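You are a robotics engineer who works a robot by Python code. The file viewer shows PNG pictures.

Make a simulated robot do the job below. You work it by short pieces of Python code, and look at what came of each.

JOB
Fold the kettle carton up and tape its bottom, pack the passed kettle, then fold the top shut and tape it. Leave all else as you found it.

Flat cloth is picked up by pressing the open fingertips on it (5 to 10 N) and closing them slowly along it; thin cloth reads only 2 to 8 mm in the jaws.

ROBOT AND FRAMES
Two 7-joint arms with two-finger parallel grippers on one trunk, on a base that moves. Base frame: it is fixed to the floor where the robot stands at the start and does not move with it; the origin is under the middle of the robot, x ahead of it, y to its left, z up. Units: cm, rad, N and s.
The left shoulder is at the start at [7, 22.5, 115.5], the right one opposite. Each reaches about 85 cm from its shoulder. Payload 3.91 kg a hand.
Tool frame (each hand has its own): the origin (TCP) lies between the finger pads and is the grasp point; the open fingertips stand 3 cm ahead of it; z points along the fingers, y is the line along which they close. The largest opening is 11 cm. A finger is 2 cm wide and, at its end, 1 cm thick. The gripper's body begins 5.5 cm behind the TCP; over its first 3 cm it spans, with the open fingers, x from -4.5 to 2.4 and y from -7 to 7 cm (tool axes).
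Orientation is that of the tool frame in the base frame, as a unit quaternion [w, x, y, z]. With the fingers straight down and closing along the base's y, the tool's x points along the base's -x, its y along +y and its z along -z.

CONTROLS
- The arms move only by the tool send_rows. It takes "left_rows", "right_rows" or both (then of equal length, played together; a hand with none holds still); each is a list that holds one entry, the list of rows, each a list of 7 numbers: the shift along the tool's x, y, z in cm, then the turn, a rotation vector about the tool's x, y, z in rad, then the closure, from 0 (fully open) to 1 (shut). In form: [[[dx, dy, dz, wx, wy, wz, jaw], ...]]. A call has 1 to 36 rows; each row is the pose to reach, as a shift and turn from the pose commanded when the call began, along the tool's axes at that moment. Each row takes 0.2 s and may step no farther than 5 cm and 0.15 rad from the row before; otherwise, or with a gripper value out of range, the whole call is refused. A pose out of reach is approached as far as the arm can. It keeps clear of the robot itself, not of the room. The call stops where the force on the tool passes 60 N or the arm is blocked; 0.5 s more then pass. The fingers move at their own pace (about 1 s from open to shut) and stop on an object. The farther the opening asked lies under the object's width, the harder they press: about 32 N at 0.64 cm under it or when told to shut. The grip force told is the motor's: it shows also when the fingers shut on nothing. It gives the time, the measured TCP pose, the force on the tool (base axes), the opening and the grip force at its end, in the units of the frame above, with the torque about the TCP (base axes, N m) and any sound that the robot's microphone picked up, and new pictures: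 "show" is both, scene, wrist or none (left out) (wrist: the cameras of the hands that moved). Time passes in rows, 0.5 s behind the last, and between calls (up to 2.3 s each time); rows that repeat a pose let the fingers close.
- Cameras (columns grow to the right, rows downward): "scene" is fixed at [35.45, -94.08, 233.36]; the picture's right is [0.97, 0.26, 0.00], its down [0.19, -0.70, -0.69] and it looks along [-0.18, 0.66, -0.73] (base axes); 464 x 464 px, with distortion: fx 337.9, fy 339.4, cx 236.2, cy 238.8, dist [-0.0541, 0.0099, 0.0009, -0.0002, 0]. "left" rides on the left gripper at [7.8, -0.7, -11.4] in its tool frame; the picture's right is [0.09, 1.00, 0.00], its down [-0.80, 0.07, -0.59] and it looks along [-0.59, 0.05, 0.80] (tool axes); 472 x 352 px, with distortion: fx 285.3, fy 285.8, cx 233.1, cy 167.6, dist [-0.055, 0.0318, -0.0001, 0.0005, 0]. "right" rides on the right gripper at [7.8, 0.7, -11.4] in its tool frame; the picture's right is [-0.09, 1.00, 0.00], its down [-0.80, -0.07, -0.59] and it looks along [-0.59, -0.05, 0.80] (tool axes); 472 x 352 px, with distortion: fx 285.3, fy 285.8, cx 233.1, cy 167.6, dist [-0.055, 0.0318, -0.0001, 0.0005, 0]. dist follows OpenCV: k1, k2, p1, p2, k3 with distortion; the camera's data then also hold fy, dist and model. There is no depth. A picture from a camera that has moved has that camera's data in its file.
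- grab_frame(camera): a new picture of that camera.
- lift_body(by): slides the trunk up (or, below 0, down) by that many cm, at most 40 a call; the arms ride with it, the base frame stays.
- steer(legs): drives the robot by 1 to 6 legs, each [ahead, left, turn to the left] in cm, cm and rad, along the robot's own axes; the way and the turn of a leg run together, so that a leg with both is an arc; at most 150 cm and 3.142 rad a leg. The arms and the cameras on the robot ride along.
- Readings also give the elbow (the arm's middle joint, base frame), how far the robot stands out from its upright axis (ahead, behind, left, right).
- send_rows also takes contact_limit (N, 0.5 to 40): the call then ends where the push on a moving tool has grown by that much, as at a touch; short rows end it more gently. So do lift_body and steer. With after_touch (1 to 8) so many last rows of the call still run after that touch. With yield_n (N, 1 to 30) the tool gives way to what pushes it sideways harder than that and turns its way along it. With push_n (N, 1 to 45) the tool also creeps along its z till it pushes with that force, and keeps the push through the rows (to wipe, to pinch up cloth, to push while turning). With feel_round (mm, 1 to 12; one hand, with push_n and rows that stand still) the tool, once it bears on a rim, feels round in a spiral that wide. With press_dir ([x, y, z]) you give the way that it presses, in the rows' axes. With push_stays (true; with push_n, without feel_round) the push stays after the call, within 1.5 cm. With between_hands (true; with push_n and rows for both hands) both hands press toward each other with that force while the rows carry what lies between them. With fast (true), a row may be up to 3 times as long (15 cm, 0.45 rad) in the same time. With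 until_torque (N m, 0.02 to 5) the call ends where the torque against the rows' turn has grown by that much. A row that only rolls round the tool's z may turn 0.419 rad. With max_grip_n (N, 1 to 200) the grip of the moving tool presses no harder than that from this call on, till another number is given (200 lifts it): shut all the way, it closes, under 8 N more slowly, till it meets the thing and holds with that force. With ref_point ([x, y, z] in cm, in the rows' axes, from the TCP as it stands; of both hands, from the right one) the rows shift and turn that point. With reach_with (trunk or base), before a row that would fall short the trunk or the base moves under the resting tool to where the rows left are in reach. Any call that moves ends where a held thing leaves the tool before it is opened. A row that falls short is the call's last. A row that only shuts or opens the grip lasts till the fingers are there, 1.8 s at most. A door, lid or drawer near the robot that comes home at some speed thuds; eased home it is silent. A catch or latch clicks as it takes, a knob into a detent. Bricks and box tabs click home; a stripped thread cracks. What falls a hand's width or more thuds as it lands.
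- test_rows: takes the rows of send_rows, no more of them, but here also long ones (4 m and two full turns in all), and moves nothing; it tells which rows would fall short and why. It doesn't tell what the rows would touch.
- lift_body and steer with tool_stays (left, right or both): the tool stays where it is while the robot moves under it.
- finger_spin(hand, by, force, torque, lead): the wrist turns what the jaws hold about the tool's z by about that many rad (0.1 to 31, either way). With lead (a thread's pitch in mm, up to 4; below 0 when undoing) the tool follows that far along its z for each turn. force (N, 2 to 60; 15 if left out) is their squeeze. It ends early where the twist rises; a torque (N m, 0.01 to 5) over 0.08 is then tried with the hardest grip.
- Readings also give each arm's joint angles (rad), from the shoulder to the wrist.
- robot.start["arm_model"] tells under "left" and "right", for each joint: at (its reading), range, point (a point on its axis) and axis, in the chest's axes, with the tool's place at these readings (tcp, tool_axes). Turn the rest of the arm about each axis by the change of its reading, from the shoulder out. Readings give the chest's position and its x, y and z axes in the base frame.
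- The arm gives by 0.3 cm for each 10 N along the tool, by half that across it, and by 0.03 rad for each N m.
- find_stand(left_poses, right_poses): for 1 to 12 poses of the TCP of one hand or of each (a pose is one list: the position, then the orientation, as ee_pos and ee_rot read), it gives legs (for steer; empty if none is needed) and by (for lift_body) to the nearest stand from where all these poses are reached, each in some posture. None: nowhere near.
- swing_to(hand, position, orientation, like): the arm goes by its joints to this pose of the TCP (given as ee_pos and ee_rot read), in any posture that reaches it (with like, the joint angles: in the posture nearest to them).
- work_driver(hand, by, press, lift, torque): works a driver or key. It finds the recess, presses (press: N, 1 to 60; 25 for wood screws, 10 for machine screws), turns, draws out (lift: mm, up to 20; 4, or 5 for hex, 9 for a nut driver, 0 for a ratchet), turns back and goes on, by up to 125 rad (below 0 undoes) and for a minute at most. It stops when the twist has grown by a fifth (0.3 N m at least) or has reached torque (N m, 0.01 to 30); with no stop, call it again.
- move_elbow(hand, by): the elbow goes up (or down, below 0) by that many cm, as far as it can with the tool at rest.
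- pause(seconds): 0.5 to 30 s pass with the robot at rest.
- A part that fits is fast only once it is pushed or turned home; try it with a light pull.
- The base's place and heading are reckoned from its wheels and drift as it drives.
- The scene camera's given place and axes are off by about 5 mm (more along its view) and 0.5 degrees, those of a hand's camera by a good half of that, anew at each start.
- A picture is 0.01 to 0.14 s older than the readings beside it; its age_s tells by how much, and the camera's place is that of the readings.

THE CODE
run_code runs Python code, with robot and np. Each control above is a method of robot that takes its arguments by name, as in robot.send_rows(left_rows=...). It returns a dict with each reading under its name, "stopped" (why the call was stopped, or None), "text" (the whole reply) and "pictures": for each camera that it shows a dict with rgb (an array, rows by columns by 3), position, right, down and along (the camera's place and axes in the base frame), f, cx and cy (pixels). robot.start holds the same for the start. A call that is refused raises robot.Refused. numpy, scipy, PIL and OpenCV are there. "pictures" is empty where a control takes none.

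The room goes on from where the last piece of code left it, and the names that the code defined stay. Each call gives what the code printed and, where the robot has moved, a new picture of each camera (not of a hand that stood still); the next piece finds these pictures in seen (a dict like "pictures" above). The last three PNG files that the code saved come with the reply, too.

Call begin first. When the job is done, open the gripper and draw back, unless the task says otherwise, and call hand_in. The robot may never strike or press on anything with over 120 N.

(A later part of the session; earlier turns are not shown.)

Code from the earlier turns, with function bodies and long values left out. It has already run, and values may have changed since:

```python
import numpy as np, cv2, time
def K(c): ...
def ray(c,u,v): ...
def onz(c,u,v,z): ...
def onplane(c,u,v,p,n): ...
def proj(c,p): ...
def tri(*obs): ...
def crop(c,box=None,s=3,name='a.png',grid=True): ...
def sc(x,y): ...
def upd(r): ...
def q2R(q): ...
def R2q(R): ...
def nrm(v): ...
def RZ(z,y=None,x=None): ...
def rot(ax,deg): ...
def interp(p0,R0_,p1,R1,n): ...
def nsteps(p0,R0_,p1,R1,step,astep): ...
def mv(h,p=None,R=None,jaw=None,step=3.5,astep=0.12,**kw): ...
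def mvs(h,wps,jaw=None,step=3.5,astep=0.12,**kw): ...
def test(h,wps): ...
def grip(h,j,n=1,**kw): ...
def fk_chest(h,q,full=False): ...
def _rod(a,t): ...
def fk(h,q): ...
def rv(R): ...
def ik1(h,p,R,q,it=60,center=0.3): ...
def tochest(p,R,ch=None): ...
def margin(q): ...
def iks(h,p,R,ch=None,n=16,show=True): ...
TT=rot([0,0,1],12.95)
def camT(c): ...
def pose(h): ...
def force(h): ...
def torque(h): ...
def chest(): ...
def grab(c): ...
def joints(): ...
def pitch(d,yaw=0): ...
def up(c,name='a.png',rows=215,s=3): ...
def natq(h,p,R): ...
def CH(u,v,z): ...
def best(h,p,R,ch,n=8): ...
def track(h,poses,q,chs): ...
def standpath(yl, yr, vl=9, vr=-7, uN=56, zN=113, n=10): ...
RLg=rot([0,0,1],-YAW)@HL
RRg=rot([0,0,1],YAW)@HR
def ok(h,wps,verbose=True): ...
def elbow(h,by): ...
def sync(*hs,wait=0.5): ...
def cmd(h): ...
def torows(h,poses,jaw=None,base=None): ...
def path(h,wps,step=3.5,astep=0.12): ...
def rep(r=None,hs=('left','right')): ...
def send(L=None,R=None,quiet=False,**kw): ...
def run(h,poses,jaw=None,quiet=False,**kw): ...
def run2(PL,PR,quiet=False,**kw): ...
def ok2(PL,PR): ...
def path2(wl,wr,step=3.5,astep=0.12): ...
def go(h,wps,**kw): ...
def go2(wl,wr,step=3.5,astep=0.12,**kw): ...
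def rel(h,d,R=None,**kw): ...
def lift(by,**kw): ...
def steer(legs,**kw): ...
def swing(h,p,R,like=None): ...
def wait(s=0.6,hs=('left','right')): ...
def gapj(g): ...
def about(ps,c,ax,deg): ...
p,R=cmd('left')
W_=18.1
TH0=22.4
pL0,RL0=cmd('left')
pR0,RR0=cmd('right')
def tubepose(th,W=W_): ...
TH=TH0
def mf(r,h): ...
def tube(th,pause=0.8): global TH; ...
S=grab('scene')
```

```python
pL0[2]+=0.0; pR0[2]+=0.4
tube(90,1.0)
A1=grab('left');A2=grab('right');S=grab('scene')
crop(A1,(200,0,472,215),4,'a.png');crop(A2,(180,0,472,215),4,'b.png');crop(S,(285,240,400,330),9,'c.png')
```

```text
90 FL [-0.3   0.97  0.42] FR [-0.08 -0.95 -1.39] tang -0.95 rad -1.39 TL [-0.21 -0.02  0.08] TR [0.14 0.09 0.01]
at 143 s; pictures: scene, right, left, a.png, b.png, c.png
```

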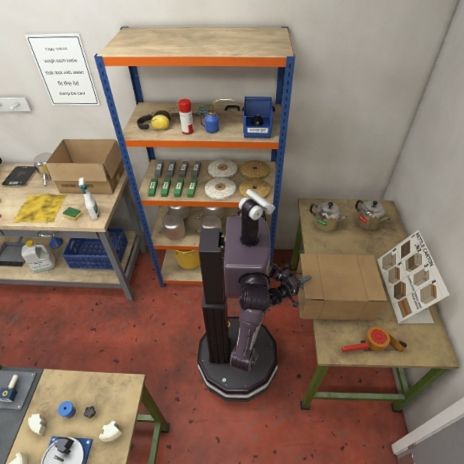

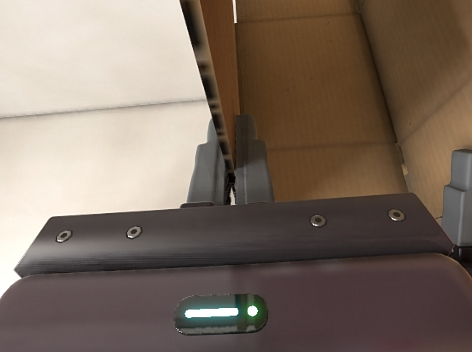

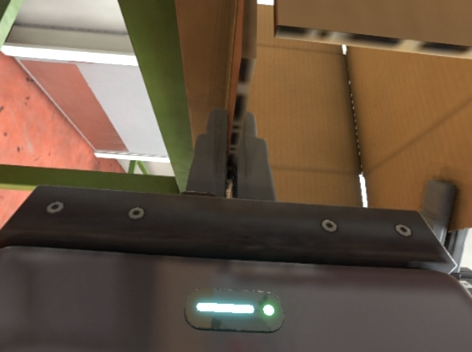

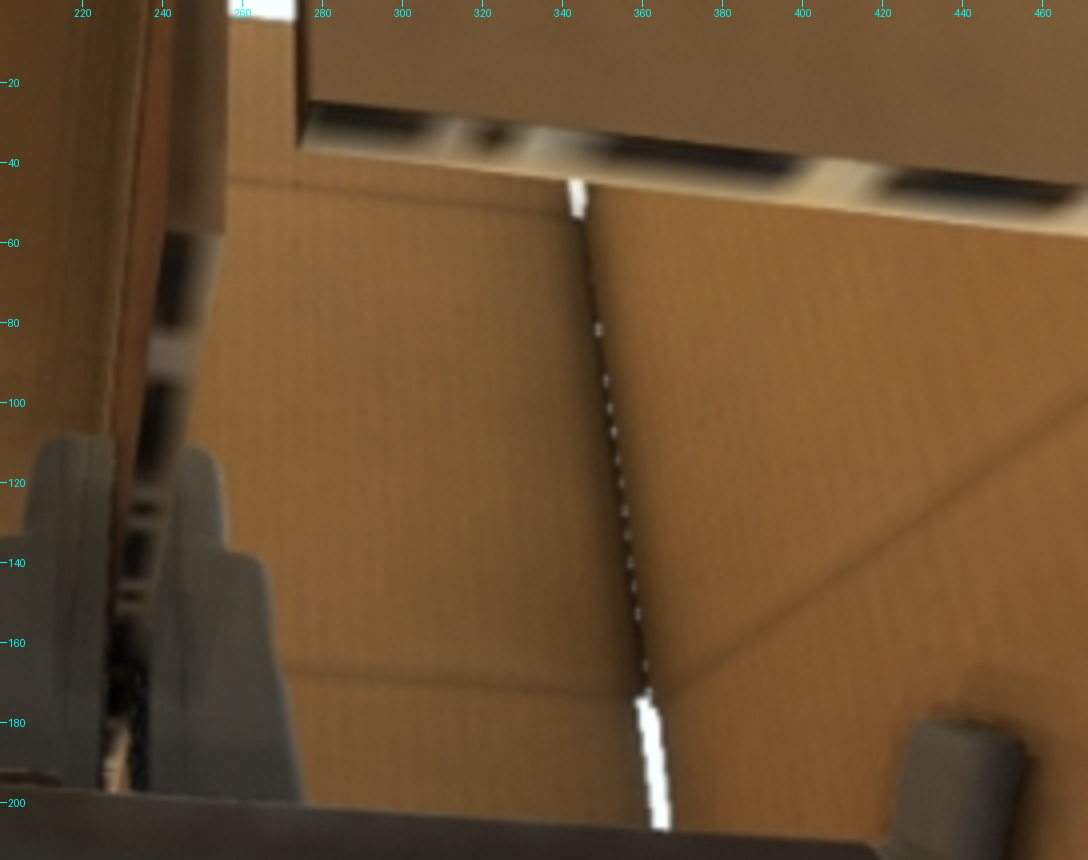

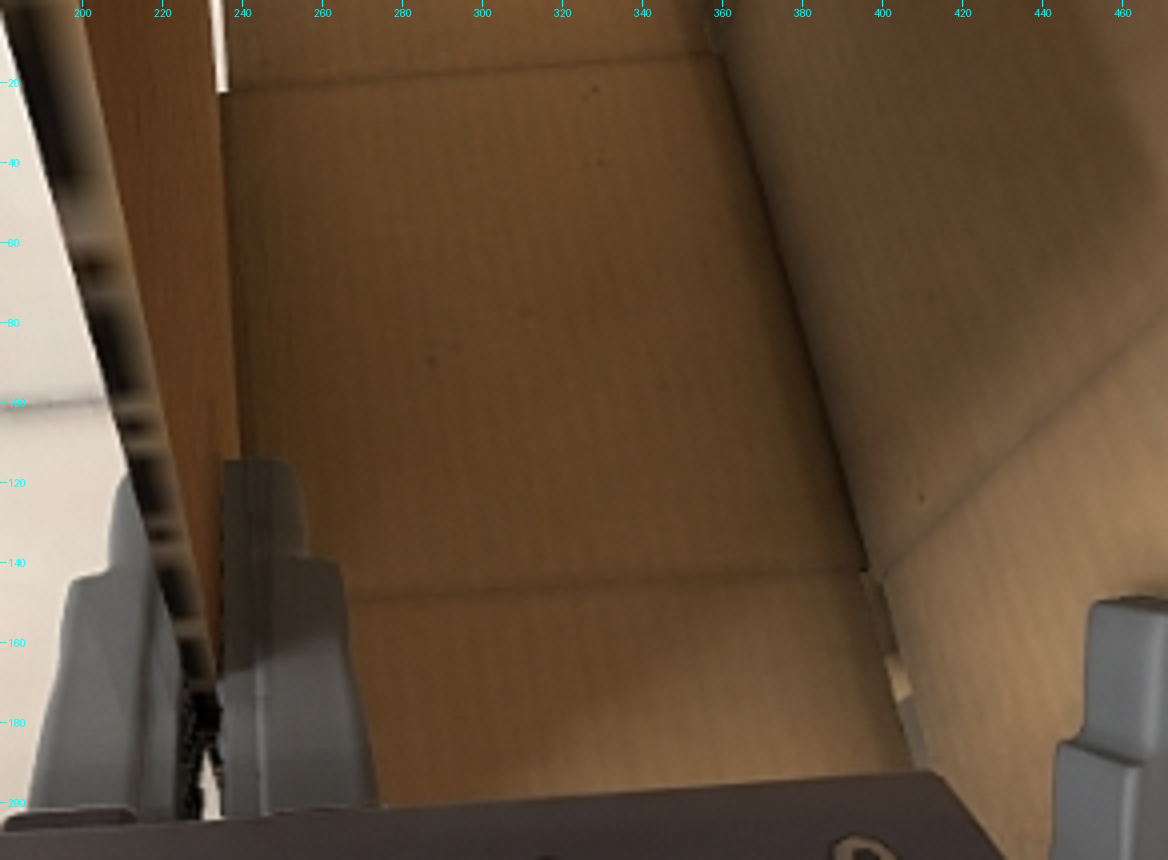

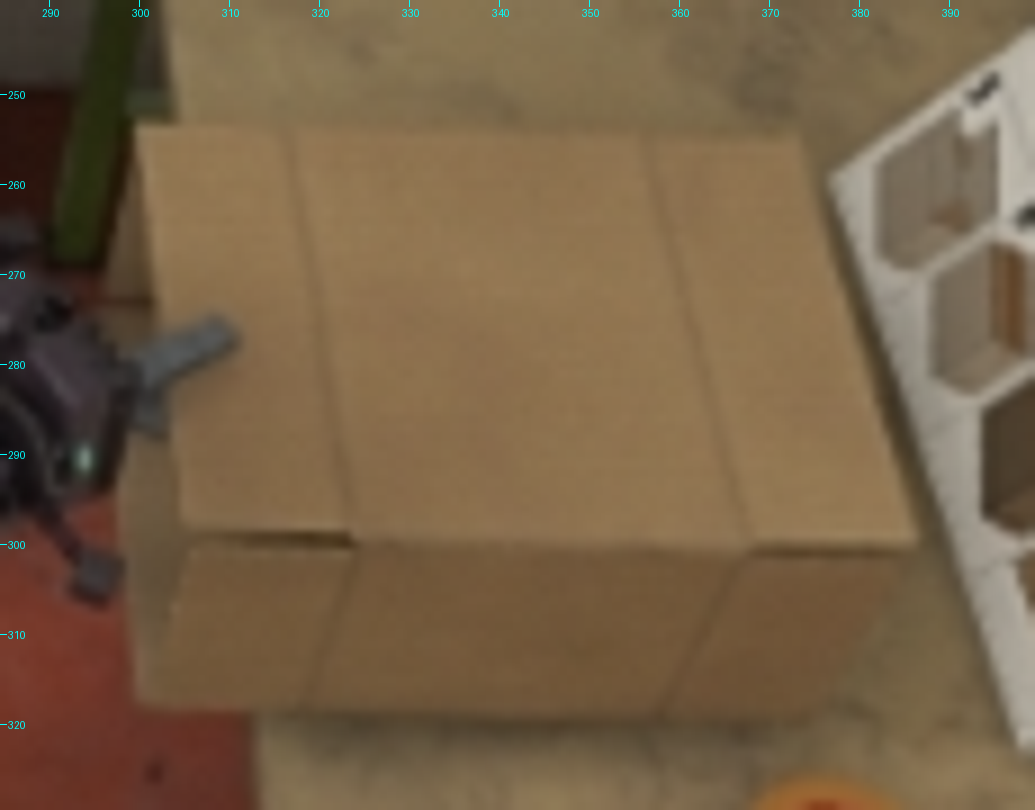

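```python
def linedir(c,a,b,nrml):
    n=np.cross(ray(c,*a)[1],ray(c,*b)[1]); return nrm(np.cross(n,nrml))
def lean(c,a,b):
    d=linedir(c,a,b,[1,0,0]); d=d*np.sign(d[2]); return round(float(np.degrees(np.arctan2(d[2],-d[1]))),1)
print('left cam flap edge',lean(A1,(277,24.3),(470,45.5)),'far crease',lean(A1,(258,44.3),(340,52.7)),'near crease',lean(A1,(272,165.5),(357,173.3)))
print('right cam',lean(A2,(238,22),(357,13.3)),lean(A2,(268,149.3),(395,141.5)))
zt=94.6
for nm,(u,v) in dict(a=(299.7,253.3),b=(316.5,253.5),c=(356,254),d=(373.3,254.3),e=(305,297.7),f=(323.7,299.7),g=(367.7,300.3),h=(386.3,299.8)).items(): print(nm,onz(S,u,v,zt))
for nm,(u,v) in dict(a=(299.7,318.3),b=(318.3,319),c=(357.7,319.3)).items(): print(nm,onz(S,u,v,76))
print(onz(A2,358,13,76.3),onz(A2,396,141.5,76.3),onz(A1,344,54,94.2),onz(A1,360,173.5,94.2))
```

```text
left cam flap edge 89.6 far crease 89.7 near crease 87.0
right cam 89.6 89.5
a [44.05 21.93 94.6 ]
b [53.22 22.08 94.6 ]
c [74.9  22.41 94.6 ]
d [84.44 22.49 94.6 ]
e [43.94 -6.6  94.6 ]
f [52.93 -7.49 94.6 ]
g [74.46 -7.26 94.6 ]
h [83.74 -6.75 94.6 ]
a [43.89 -7.07 76.  ]
b [53.68 -7.21 76.  ]
c [74.58 -6.87 76.  ]
[74.   19.44 76.3 ] [52.8  19.25 76.3 ] [ 72.94 -10.92  94.2 ] [ 52.57 -10.95  94.2 ]
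at 143 s; pictures: none, as the robot has not moved
```

```python
pR0[2]-=0.1
for th in (110,121,105,96,90,85,90):
    if tube(th,2)>12: break
```

```text
110 FL [0.98 2.92 0.89] FR [-1.81 -1.48  0.41] tang -1.53 rad -0.12 TL [-0.14 -0.05  0.26] TR [ 0.24 -0.07  0.15]
121 FL [-1.01  3.77  0.88] FR [ 0.68 -1.06  1.57] tang -1.72 rad 0.80 TL [-0.13  0.01  0.3 ] TR [ 0.27 -0.09  0.24]
105 FL [-0.48  0.41 -1.22] FR [ 0.78 -0.44  0.31] tang -0.50 rad 0.19 TL [-0.13  0.09 -0.01] TR [ 0.19 -0.06 -0.08]
96 FL [-0.4   0.8   0.72] FR [ 0.7  -0.45 -1.03] tang -0.34 rad -1.07 TL [-0.13 -0.03  0.03] TR [ 0.17  0.01 -0.02]
90 FL [ 0.36  0.3  -1.19] FR [ 0.01 -0.29 -0.35] tang -0.29 rad -0.35 TL [-0.12  0.07 -0.02] TR [ 0.19  0.04 -0.03]
85 FL [-0.75 -0.39  0.81] FR [ 0.92  0.46 -1.8 ] tang 0.30 rad -1.83 TL [-0.16 -0.    0.04] TR [ 0.22  0.14 -0.06]
90 FL [-0.2   0.2  -1.31] FR [ 0.57 -0.34  0.39] tang -0.34 rad 0.39 TL [-0.07  0.07  0.02] TR [ 0.22  0.01 -0.04]
at 164 s; pictures: scene
```

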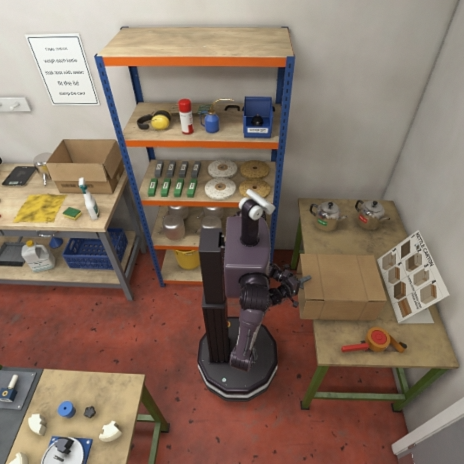

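```python
for th in (115,127,105,95,90):
    if tube(th,1.5)>12: break
pl,Rl=cmd('left');pr,Rr_=cmd('right'); print(pl,pr); joints()
```

```text
115 FL [0.37 1.57 0.77] FR [-0.52 -1.18 -0.13] tang -1.02 rad -0.62 TL [-0.18 -0.04  0.11] TR [ 0.23 -0.08  0.01]
127 FL [0.69 3.55 1.21] FR [-0.84 -0.56  1.9 ] tang -1.59 rad 1.18 TL [-0.14  0.    0.35] TR [ 0.26 -0.14  0.31]
105 FL [ 0.95 -1.11  2.28] FR [-1.23  0.29  0.52] tang 0.15 rad 0.58 TL [-0.13 -0.1  -0.06] TR [ 0.24 -0.07 -0.12]
95 FL [-0.98 -0.4  -0.81] FR [ 0.76  0.1  -0.58] tang 0.15 rad -0.57 TL [-0.14  0.03 -0.08] TR [ 0.23 -0.01 -0.04]
90 FL [-1.18 -0.27  1.4 ] FR [ 0.94 -0.07 -1.39] tang -0.07 rad -1.39 TL [-0.12 -0.02 -0.04] TR [ 0.21  0.05 -0.05]
[44.3   9.95 76.4 ] [44.3   0.53 94.65]
left [-0.21  0.84 -1.11  1.6   0.83  0.53 -0.9 ] elbow [ 13.  38. 101.]
right [-0.18  0.47 -1.22  2.12  0.71 -0.02 -1.63] elbow [ 13. -40.  95.]
base [10.4  -6.41] hd 0.63 chest [ 10.26  -6.02 122.25] [-71.7, 22.3]
at 178 s; pictures: scene
```

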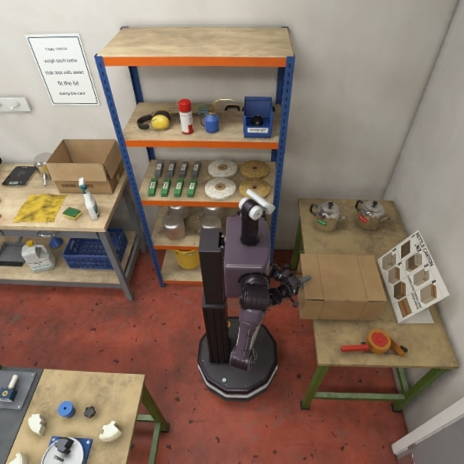

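```python
pR0[2]-=0.1
gL=tubepose(90)[0]; gR=tubepose(90)[1]; m0=np.array([44.3,3.8,85.5])
def standpose(ph,clear=1.2):
    Q=rot([0,1,0],ph); t=ph/90; a=np.radians(ph)
    m=np.array([44.3+19.7*t**1.5,3.8-2.8*t,76.2+min(clear,ph/6)+38.5*np.sin(a)+9.3*np.cos(a)])
    return (m+Q@(gL[0]-m0),Q@gL[1]),(m+Q@(gR[0]-m0),Q@gR[1])
PH=0
def stand(ph):
    global PH
    phs=np.linspace(PH,ph,int(np.ceil(abs(ph-PH)/2.0))+1)[1:]
    PL=[standpose(t)[0] for t in phs];PR=[standpose(t)[1] for t in phs]
    if not ok2(PL,PR): raise RuntimeError('reach')
    r=run2(PL,PR,quiet=True); PH=ph
    if r.get('stopped') or r['short']: raise RuntimeError('stop')
    wait(0.8)
lift(8,tool_stays='both')
stand(15); stand(40); joints()
```

```text
L p [44.35 10.17 76.2 ] z [ 0.85 -0.53  0.  ] x [0.53 0.85 0.01] F [0.6 1.1 1.3] T [-0.16 -0.1  -0.06] gap 0.3 g 32.4
R p [44.13  0.98 94.5 ] z [0.85 0.53 0.  ] x [ 0.53 -0.85  0.01] F [-0.7 -0.2 -0.4] T [ 0.25 -0.03 -0.02] gap 0.32 g 32.0
L p [43.59  9.75 87.29] z [ 0.82 -0.53 -0.22] x [ 0.52  0.85 -0.13] F [-2.  -0.1 -0.8] T [-0.24  0.14 -0.09] gap 0.3 g 31.9
R p [ 47.79   0.52 105.16] z [ 0.82  0.52 -0.22] x [ 0.51 -0.85 -0.13] F [ 1.6 -0.1 -1.2] T [ 0.24  0.04 -0.04] gap 0.32 g 32.2
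  extra {'left_mean force': [-1.56, -0.13, -1.13], 'right_mean force': [1.3, 0.21, -1.09]}
L p [ 44.52   8.95 102.  ] z [ 0.65 -0.53 -0.55] x [ 0.41  0.85 -0.34] F [-2.7 -0.3 -2.3] T [-0.18  0.14 -0.14] gap 0.3 g 31.9
R p [ 55.78  -0.17 116.29] z [ 0.66  0.53 -0.54] x [ 0.41 -0.85 -0.34] F [ 2.8  1.1 -0.5] T [ 0.39 -0.18 -0.14] gap 0.32 g 32.2
  extra {'left_mean force': [-2.3, -0.84, -1.58], 'right_mean force': [2.3, 0.93, -0.05]}
left [-0.52 -0.15  0.51  2.51 -1.46 -0.56 -0.64] elbow [  4.  12. 103.]
right [ 0.98  0.45 -0.91  2.21 -1.28 -0.93  0.85] elbow [ 41. -40. 116.]
base [10.4  -6.42] hd 0.63 chest [ 10.38  -6.1  130.16] [-79.7, 14.3]
at 190 s; pictures: scene, right, left
```

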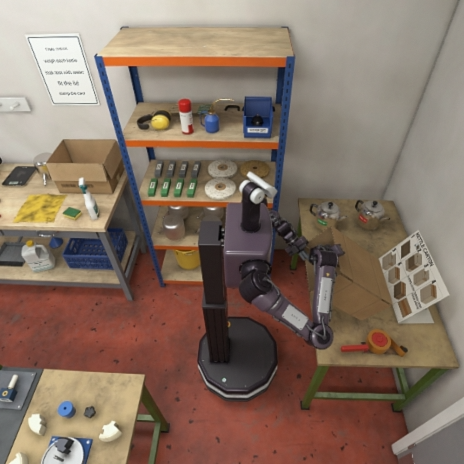

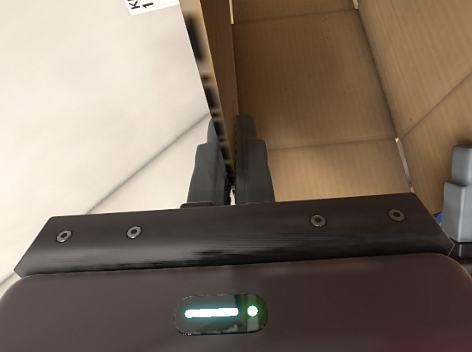

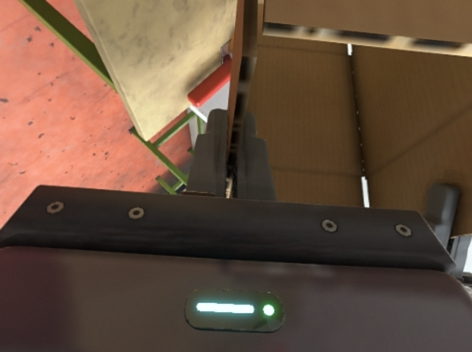

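```python
lift(10,tool_stays='both'); joints()
cp=chest()
o=iks('left',*cmd('left'))
o=iks('left',*standpose(90)[0],ch=CH(10.4,-6.1,144))
o=iks('right',*standpose(90)[1],ch=CH(10.4,-6.1,144))
```

```text
L p [ 44.37   8.92 102.03] z [ 0.64 -0.53 -0.55] x [ 0.41  0.85 -0.34] F [-3.  -0.9 -2.3] T [-0.16  0.22 -0.13] gap 0.3 g 31.4
R p [ 55.75  -0.19 116.29] z [ 0.65  0.53 -0.54] x [ 0.41 -0.85 -0.33] F [ 2.3  1.1 -0.2] T [ 0.34 -0.16 -0.17] gap 0.32 g 32.0
  extra {'left hand out of reach, approached as far as the arm can': 'row 1'}
left [-0.53 -0.16  0.5   2.5  -1.46 -0.56 -0.67] elbow [  3.  13. 104.]
right [ 0.97  0.45 -0.92  2.21 -1.25 -0.93  0.82] elbow [ 41. -40. 116.]
base [10.4  -6.42] hd 0.63 chest [ 10.43  -6.13 130.68] [-80.3, 13.7]
  none
  m 0.40 [ 1.38  1.03 -1.52  1.91 -1.07  0.23  0.89] elbow [ 34.  41. 141.]
  m 0.17 [-0.98  2.35  0.58  1.97 -0.4   0.43  1.19] elbow [ 36.  37. 155.]
  m 0.44 [ 1.54  0.09 -1.75  0.77 -1.02  0.52  0.82] elbow [ 47. -30. 143.]
  m 0.07 [ 1.12 -0.17  0.05  0.44 -1.4  -1.13 -0.04] elbow [ 45. -24. 133.]
  m 0.06 [ 1.32 -0.03 -0.91  0.43 -1.4  -0.18  0.31] elbow [ 46. -26. 138.]
at 191 s; pictures: scene
```

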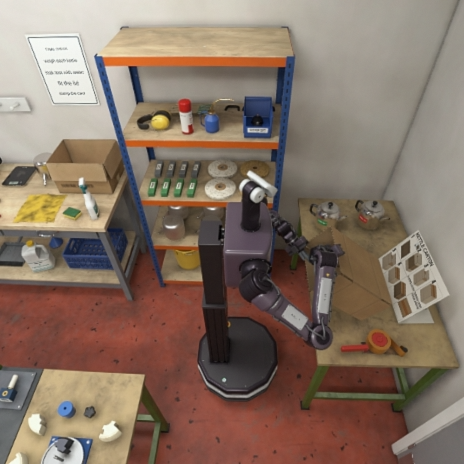

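```python
stand(20); joints()
lift(8,tool_stays='both'); joints()
elbow('left',10)
```

```text
L p [43.56  9.48 90.49] z [ 0.8  -0.53 -0.3 ] x [ 0.5   0.85 -0.18] F [-1.9  1.5 -3.2] T [-0.05  0.19 -0.04] gap 0.3 g 31.5
R p [ 49.36   0.23 107.82] z [ 0.8   0.53 -0.28] x [ 0.5  -0.85 -0.17] F [ 2.5 -0.2  0.8] T [ 0.24 -0.09 -0.13] gap 0.32 g 32.6
  extra {'left_mean force': [-2.15, -0.6, -2.73], 'right_mean force': [2.04, 0.44, 0.71]}
left [-0.77 -0.14  0.35  2.06 -0.95 -0.02 -1.53] elbow [ -2.  13. 108.]
right [ 1.53  0.18 -2.51  2.23  1.5  -1.18 -0.63] elbow [ 47. -32. 128.]
base [10.4  -6.42] hd 0.74 chest [ 10.44  -6.06 130.78] [-80.3, 13.7]
L p [43.39  9.27 90.45] z [ 0.8  -0.53 -0.3 ] x [ 0.5   0.85 -0.18] F [-2.6 -0.6 -3. ] T [-0.09  0.12 -0.09] gap 0.3 g 31.7
R p [ 49.22   0.35 107.61] z [ 0.8   0.53 -0.28] x [ 0.5  -0.85 -0.17] F [1.9 0.1 1.1] T [ 0.24 -0.12 -0.21] gap 0.32 g 31.8
left [-0.66 -0.1   0.32  1.75 -0.91  0.09 -1.69] elbow [  0.  14. 114.]
right [ 1.3   0.18 -2.55  2.02  1.48 -1.02 -0.61] elbow [ 46. -32. 129.]
base [10.4  -6.42] hd 0.63 chest [ 10.39  -6.23 138.66] [-88.3, 5.7]
left [-0.17  0.98 -1.18  1.78  0.66  0.19 -0.78] elbow [ 15.  40. 121.]
at 199 s; pictures: scene, right, left
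```

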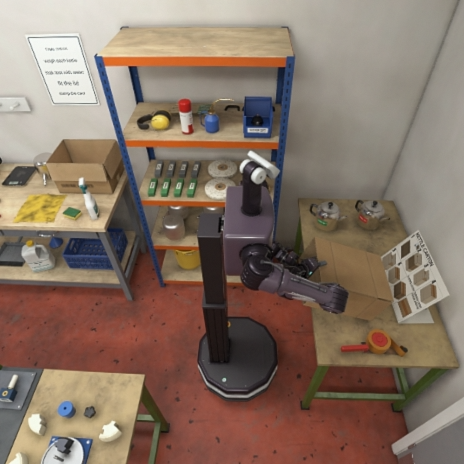

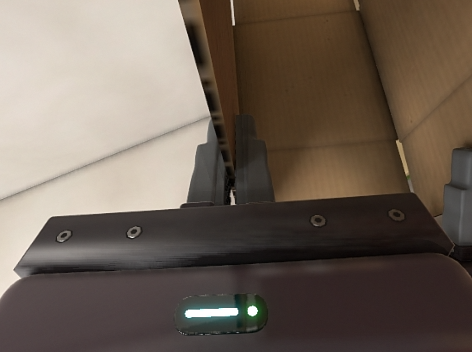

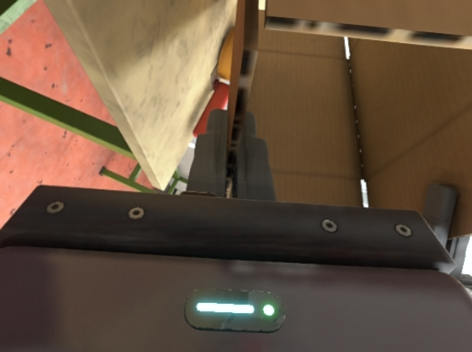

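```python
elbow('right',-12)
lift(5,tool_stays='both'); joints()
phs=np.linspace(PH,90,36)[1:]
print(ok2([standpose(t)[0] for t in phs],[standpose(t)[1] for t in phs]))
```

```text
right [ 0.65  0.55 -1.85  2.08  1.04 -0.66 -0.99] elbow [ 33. -42. 117.]
L p [43.66  9.33 90.58] z [ 0.8  -0.52 -0.3 ] x [ 0.49  0.85 -0.18] F [-2.  -0.1 -3.7] T [0.04 0.21 0.15] gap 0.28 g 32.4
R p [ 49.29   0.47 107.82] z [ 0.8   0.52 -0.29] x [ 0.49 -0.85 -0.17] F [ 2.4 -0.4  1. ] T [ 0.15 -0.14 -0.42] gap 0.32 g 32.4
left [-0.14  0.85 -1.2   1.57  0.66  0.28 -0.74] elbow [ 14.  38. 123.]
right [ 0.6   0.52 -1.87  1.93  1.02 -0.56 -0.9 ] elbow [ 32. -42. 121.]
base [10.4  -6.42] hd 0.63 chest [ 10.51  -6.08 143.71] [-93.3, 0.7]
True
at 202 s; pictures: scene
```

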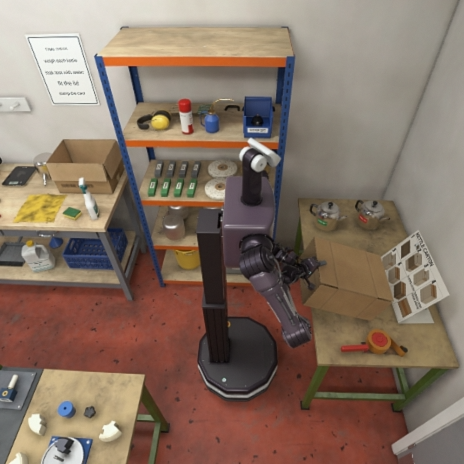

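```python
stand(45); joints()
stand(70); joints()
```

```text
L p [ 44.9    8.58 104.62] z [ 0.59 -0.53 -0.61] x [ 0.38  0.85 -0.37] F [-3.1 -0.  -3. ] T [ 0.01  0.25 -0.02] gap 0.28 g 32.3
R p [ 57.37  -0.19 117.76] z [ 0.61  0.52 -0.6 ] x [ 0.37 -0.86 -0.36] F [ 4.   0.7 -0.1] T [ 0.2  -0.25 -0.31] gap 0.32 g 32.4
  extra {'left_mean force': [-3.28, -0.91, -2.76], 'right_mean force': [3.39, 0.72, 0.37]}
left [-0.    1.33 -1.04  2.27  0.16 -0.3  -0.32] elbow [ 18.  45. 135.]
right [ 0.72  0.59 -1.09  2.09 -0.61 -0.9   0.26] elbow [ 36. -44. 125.]
base [10.4  -6.42] hd 0.63 chest [ 10.53  -6.04 143.78] [-93.3, 0.7]
L p [ 49.29   7.84 113.42] z [ 0.28 -0.52 -0.81] x [ 0.18  0.85 -0.49] F [-5.4 -0.5 -1.9] T [ 0.04  0.34 -0.14] gap 0.28 g 32.4
R p [ 66.05  -0.96 120.01] z [ 0.31  0.52 -0.8 ] x [ 0.18 -0.85 -0.49] F [ 5.3  0.2 -0.3] T [ 0.08 -0.39 -0.38] gap 0.32 g 31.4
  extra {'left_mean force': [-5.41, -1.37, -1.89], 'right_mean force': [5.07, 1.67, -0.18]}
left [ 0.51  1.2  -0.77  2.28 -0.97 -0.22  0.62] elbow [ 24.  44. 134.]
right [ 1.05  0.36 -0.93  1.56 -1.27 -0.46  0.72] elbow [ 43. -37. 131.]
base [10.4  -6.42] hd 0.63 chest [ 10.69  -5.97 143.81] [-93.3, 0.7]
at 210 s; pictures: scene, right, left
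```

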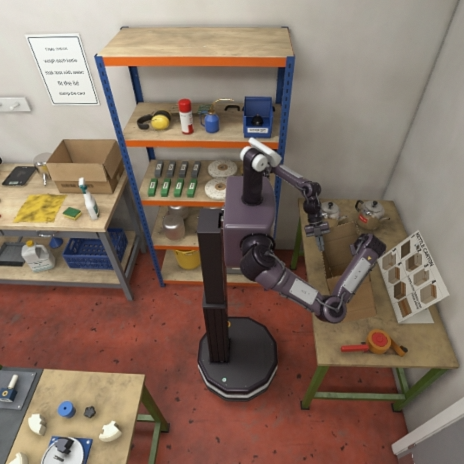

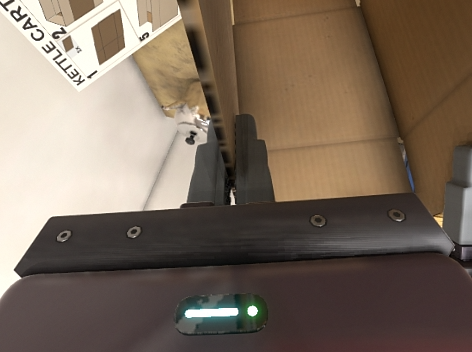

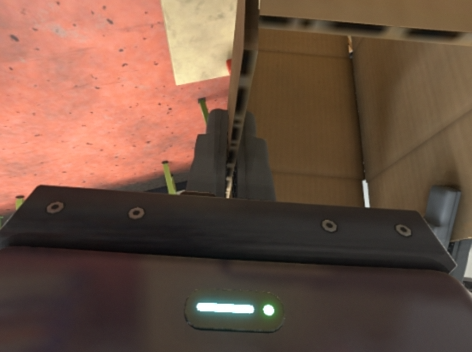

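```python
gR=(gR[0]+np.array([0,0,0.25]),gR[1]); gL=(gL[0]-np.array([0,0,0.25]),gL[1])
stand(90); joints()
A1=grab('left');A2=grab('right');S=grab('scene')
crop(A1,(100,0,472,215),3,'a.png');crop(A2,(100,0,472,215),3,'b.png');crop(S,(285,200,420,350),7,'c.png')
```

```text
L p [ 55.03   7.02 115.76] z [-0.01 -0.53 -0.85] x [ 0.01  0.85 -0.53] F [-2.4 -0.4 -0.3] T [0.05 0.1  0.  ] gap 0.28 g 31.9
R p [ 73.08  -1.35 115.84] z [ 0.01  0.52 -0.85] x [ 0.   -0.85 -0.52] F [ 1.4  0.1 -1.5] T [-0.01 -0.12 -0.24] gap 0.32 g 31.7
  extra {'left_mean force': [-1.69, -0.59, -0.59], 'right_mean force': [1.85, 0.61, -1.22]}
left [ 0.98  0.93 -0.97  1.88 -1.37  0.08  0.81] elbow [ 33.  39. 134.]
right [ 1.34  0.08 -1.13  0.69 -1.35 -0.01  0.51] elbow [ 47. -29. 137.]
base [10.4  -6.42] hd 0.63 chest [ 10.84  -6.06 143.7 ] [-93.3, 0.7]
at 213 s; pictures: scene, right, left, a.png, b.png, c.png
```

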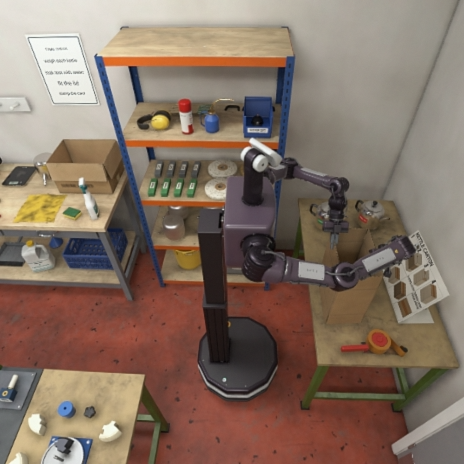

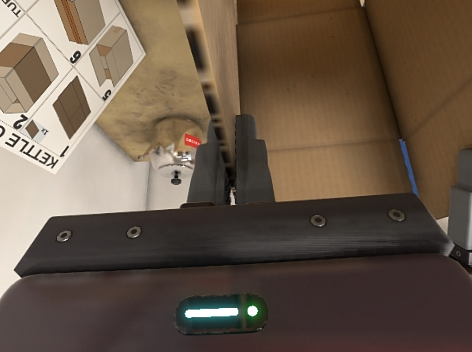

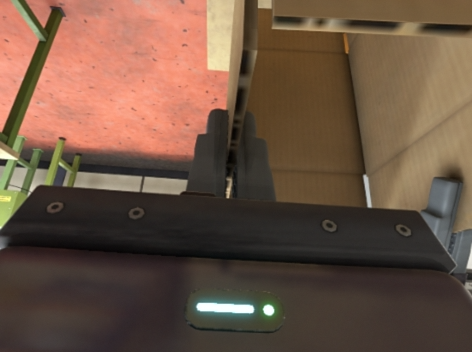

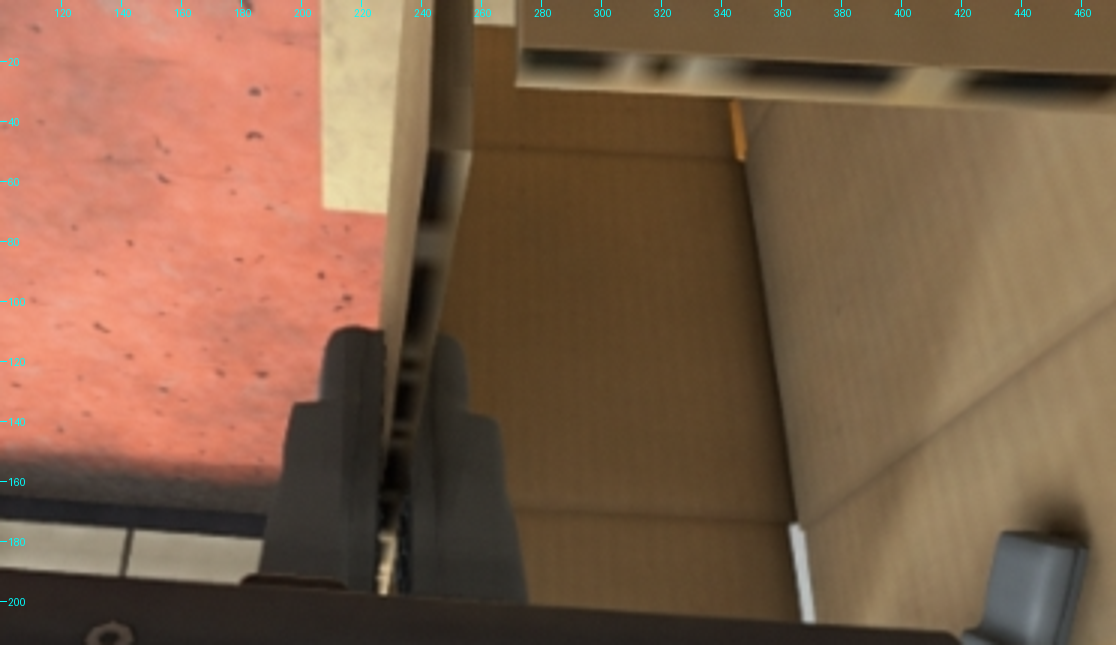

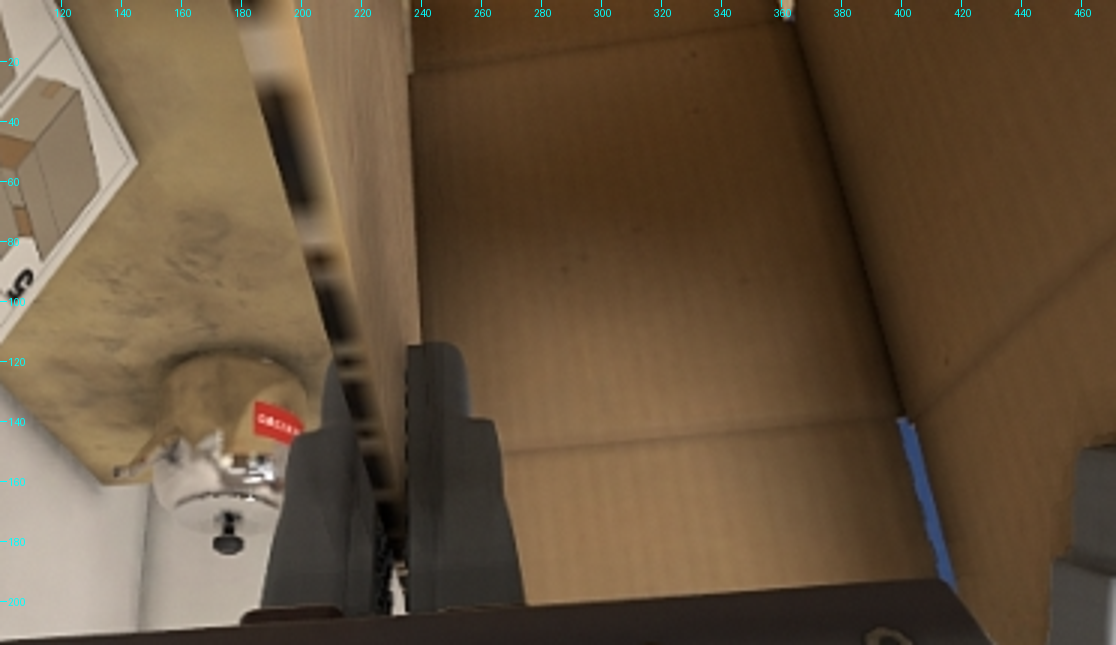

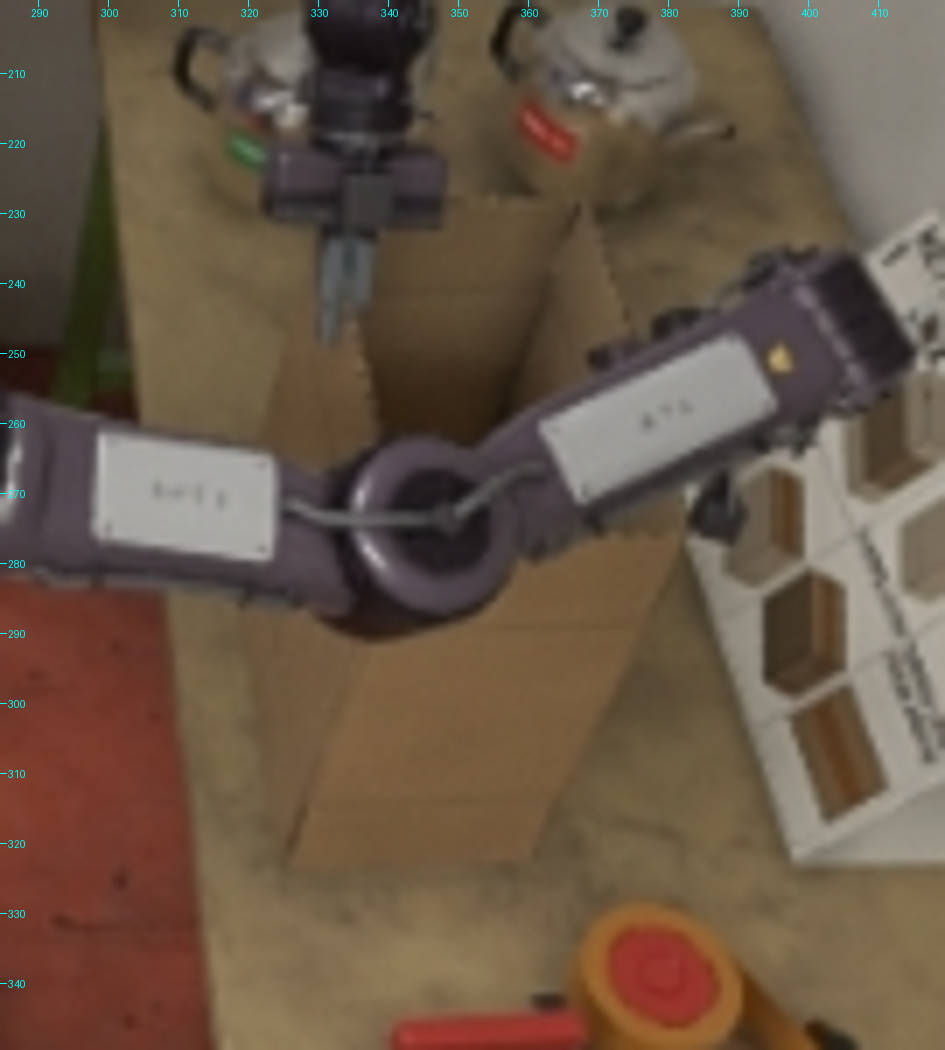

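```python
def yawof(c,a,b):
    d=linedir(c,a,b,[0,0,1]); 
    if abs(d[0])>abs(d[1]): d=d*np.sign(d[0]); return round(float(np.degrees(np.arctan2(d[1],d[0]))),1)
    d=d*np.sign(d[1]); return round(float(np.degrees(np.arctan2(-d[0],d[1]))),1)
print('short wall yaw',yawof(A1,(273,15.5),(470,24.5)),yawof(A1,(258,48),(345,52.5)),yawof(A1,(272,169),(362,173.5)),yawof(A2,(238,24),(360,6)),yawof(A2,(268,150.5),(398,139.5)))
pl,_=cmd('left');pr,_=cmd('right')
PL,PR=path2([(pl+[0,0,-2.2],None)],[(pr+[0,0,-2.2],None)],step=0.2)
r=run2(PL,PR,contact_limit=3); wait(0.8)
```

```text
short wall yaw 3.3 3.0 2.7 4.2 2.6
STOPPED: stopped in row 10 (left hand): the force on the tool changed by as much as was asked; the commanded pose now lies on the row's line, as far along as the tool got
L p [ 55.04   7.14 114.22] z [ 0.   -0.53 -0.85] x [ 0.01  0.85 -0.53] F [-1.1 -0.5 -0.1] T [ 0.01 -0.    0.08] gap 0.28 g 31.5
R p [ 73.1   -1.52 114.57] z [ 0.01  0.52 -0.86] x [ 0.   -0.86 -0.52] F [ 0.9 -0.6 -1.3] T [ 0.   -0.03 -0.07] gap 0.32 g 33.0
L p [ 55.04   7.1  114.21] z [-0.   -0.53 -0.85] x [ 0.    0.85 -0.53] F [-0.5  0.6 -0.1] T [ 0.01 -0.01  0.1 ] gap 0.28 g 32.1
R p [ 73.09  -1.56 114.57] z [ 0.01  0.52 -0.86] x [ 0.   -0.86 -0.52] F [ 0.2 -0.2 -2.1] T [-0.01 -0.04 -0.11] gap 0.32 g 32.1
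  extra {'left_mean force': [-0.53, -0.37, -0.1], 'right_mean force': [0.59, 0.11, -1.66]}
at 217 s; pictures: scene, right, left
```

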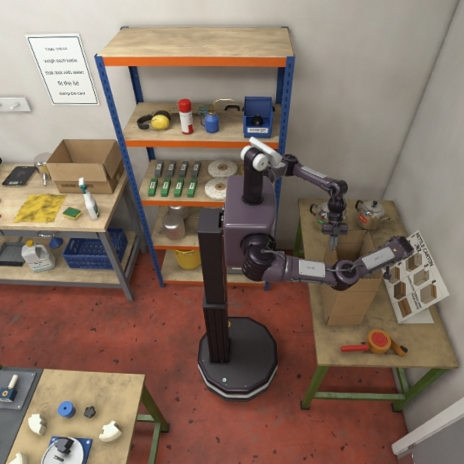

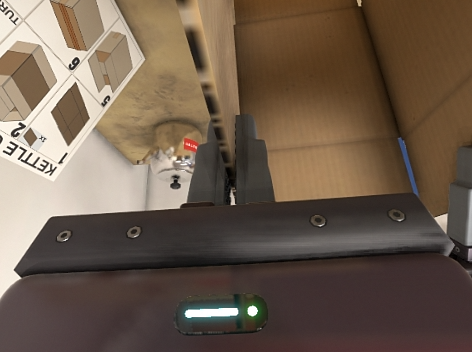

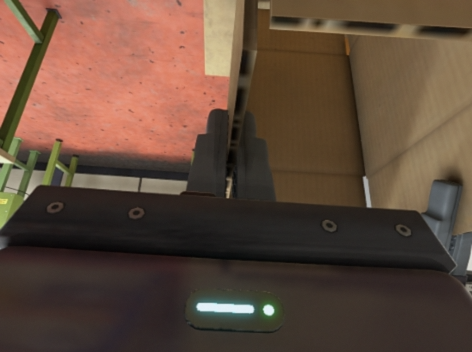

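```python
pr,_=cmd('right')
go('right',[(pr+[0,-0.9,-0.35],None)],step=0.3); wait(0.6)
send(L=[[0,0,0,0,0,0,gapj(3)]]*3,R=[[0,0,0,0,0,0,gapj(3)]]*3,quiet=True)
pl,Rl=cmd('left');pr,Rr_=cmd('right')
RLd=rot([0,1,0],90)@RLg; RRd=rot([0,1,0],90)@RRg
go2([(pl-6*Rl[:,2],None),([62,17,124],RLd)],[(pr-6*Rr_[:,2],None),([65,-15,124],RRd)],step=2); wait(0.5); joints()
A1=grab('left');A2=grab('right');S=grab('scene')
crop(A1,(50,0,472,215),3,'a.png');crop(A2,(50,0,472,215),3,'b.png');crop(S,(285,200,420,350),7,'c.png')
```

```text
R p [ 73.19  -2.42 114.19] z [ 0.01  0.53 -0.85] x [-0.   -0.85 -0.53] F [1.6 0.4 1.7] T [ 0.12 -0.16 -0.23] gap 0.32 g 31.9
L p [ 54.97   7.21 114.25] z [-0.01 -0.52 -0.85] x [ 0.01  0.85 -0.52] F [-1.4 -1.  -1.5] T [ 0.28  0.07 -0.01] gap 0.28 g 31.4
R p [ 73.2   -2.44 114.18] z [ 0.01  0.53 -0.85] x [-0.   -0.85 -0.53] F [1.7 0.7 0.9] T [ 0.17 -0.17 -0.27] gap 0.32 g 32.4
  extra {'left_mean force': [-1.34, -1.03, -0.86], 'right_mean force': [1.49, 1.05, 1.14]}
L p [ 62.04  17.18 124.09] z [-0.   -0.53 -0.85] x [-0.    0.85 -0.53] F [0.6 0.1 0.3] T [0.01 0.01 0.05] gap 3.01 g 0.1
R p [ 64.71 -15.1  123.91] z [-0.    0.53 -0.85] x [-0.   -0.85 -0.53] F [0.3 0.  0.7] T [-0.02  0.01  0.  ] gap 3.0 g 0.1
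L p [ 62.02  17.18 124.09] z [-0.   -0.53 -0.85] x [-0.    0.85 -0.53] F [-0.6  0.   0.8] T [-0.01  0.01  0.01] gap 3.01 g 0.1
R p [ 64.69 -15.07 123.88] z [-0.    0.53 -0.85] x [-0.   -0.85 -0.53] F [-0.4  0.4  0.4] T [-0.01 -0.01 -0.01] gap 3.0 g 0.0
  extra {'left_mean force': [0.0, -0.08, -0.03], 'right_mean force': [-0.4, 0.1, 0.38]}
left [ 1.72  1.03 -1.65  1.59 -1.29  0.54  0.65] elbow [ 34.  41. 146.]
right [ 1.58  0.73 -1.48  1.54 -1.24  0.37  0.91] elbow [ 41. -47. 144.]
base [10.4  -6.42] hd 0.63 chest [ 10.77  -6.06 143.62] [-93.1, 0.9]
at 224 s; pictures: scene, right, left, a.png, b.png, c.png
```

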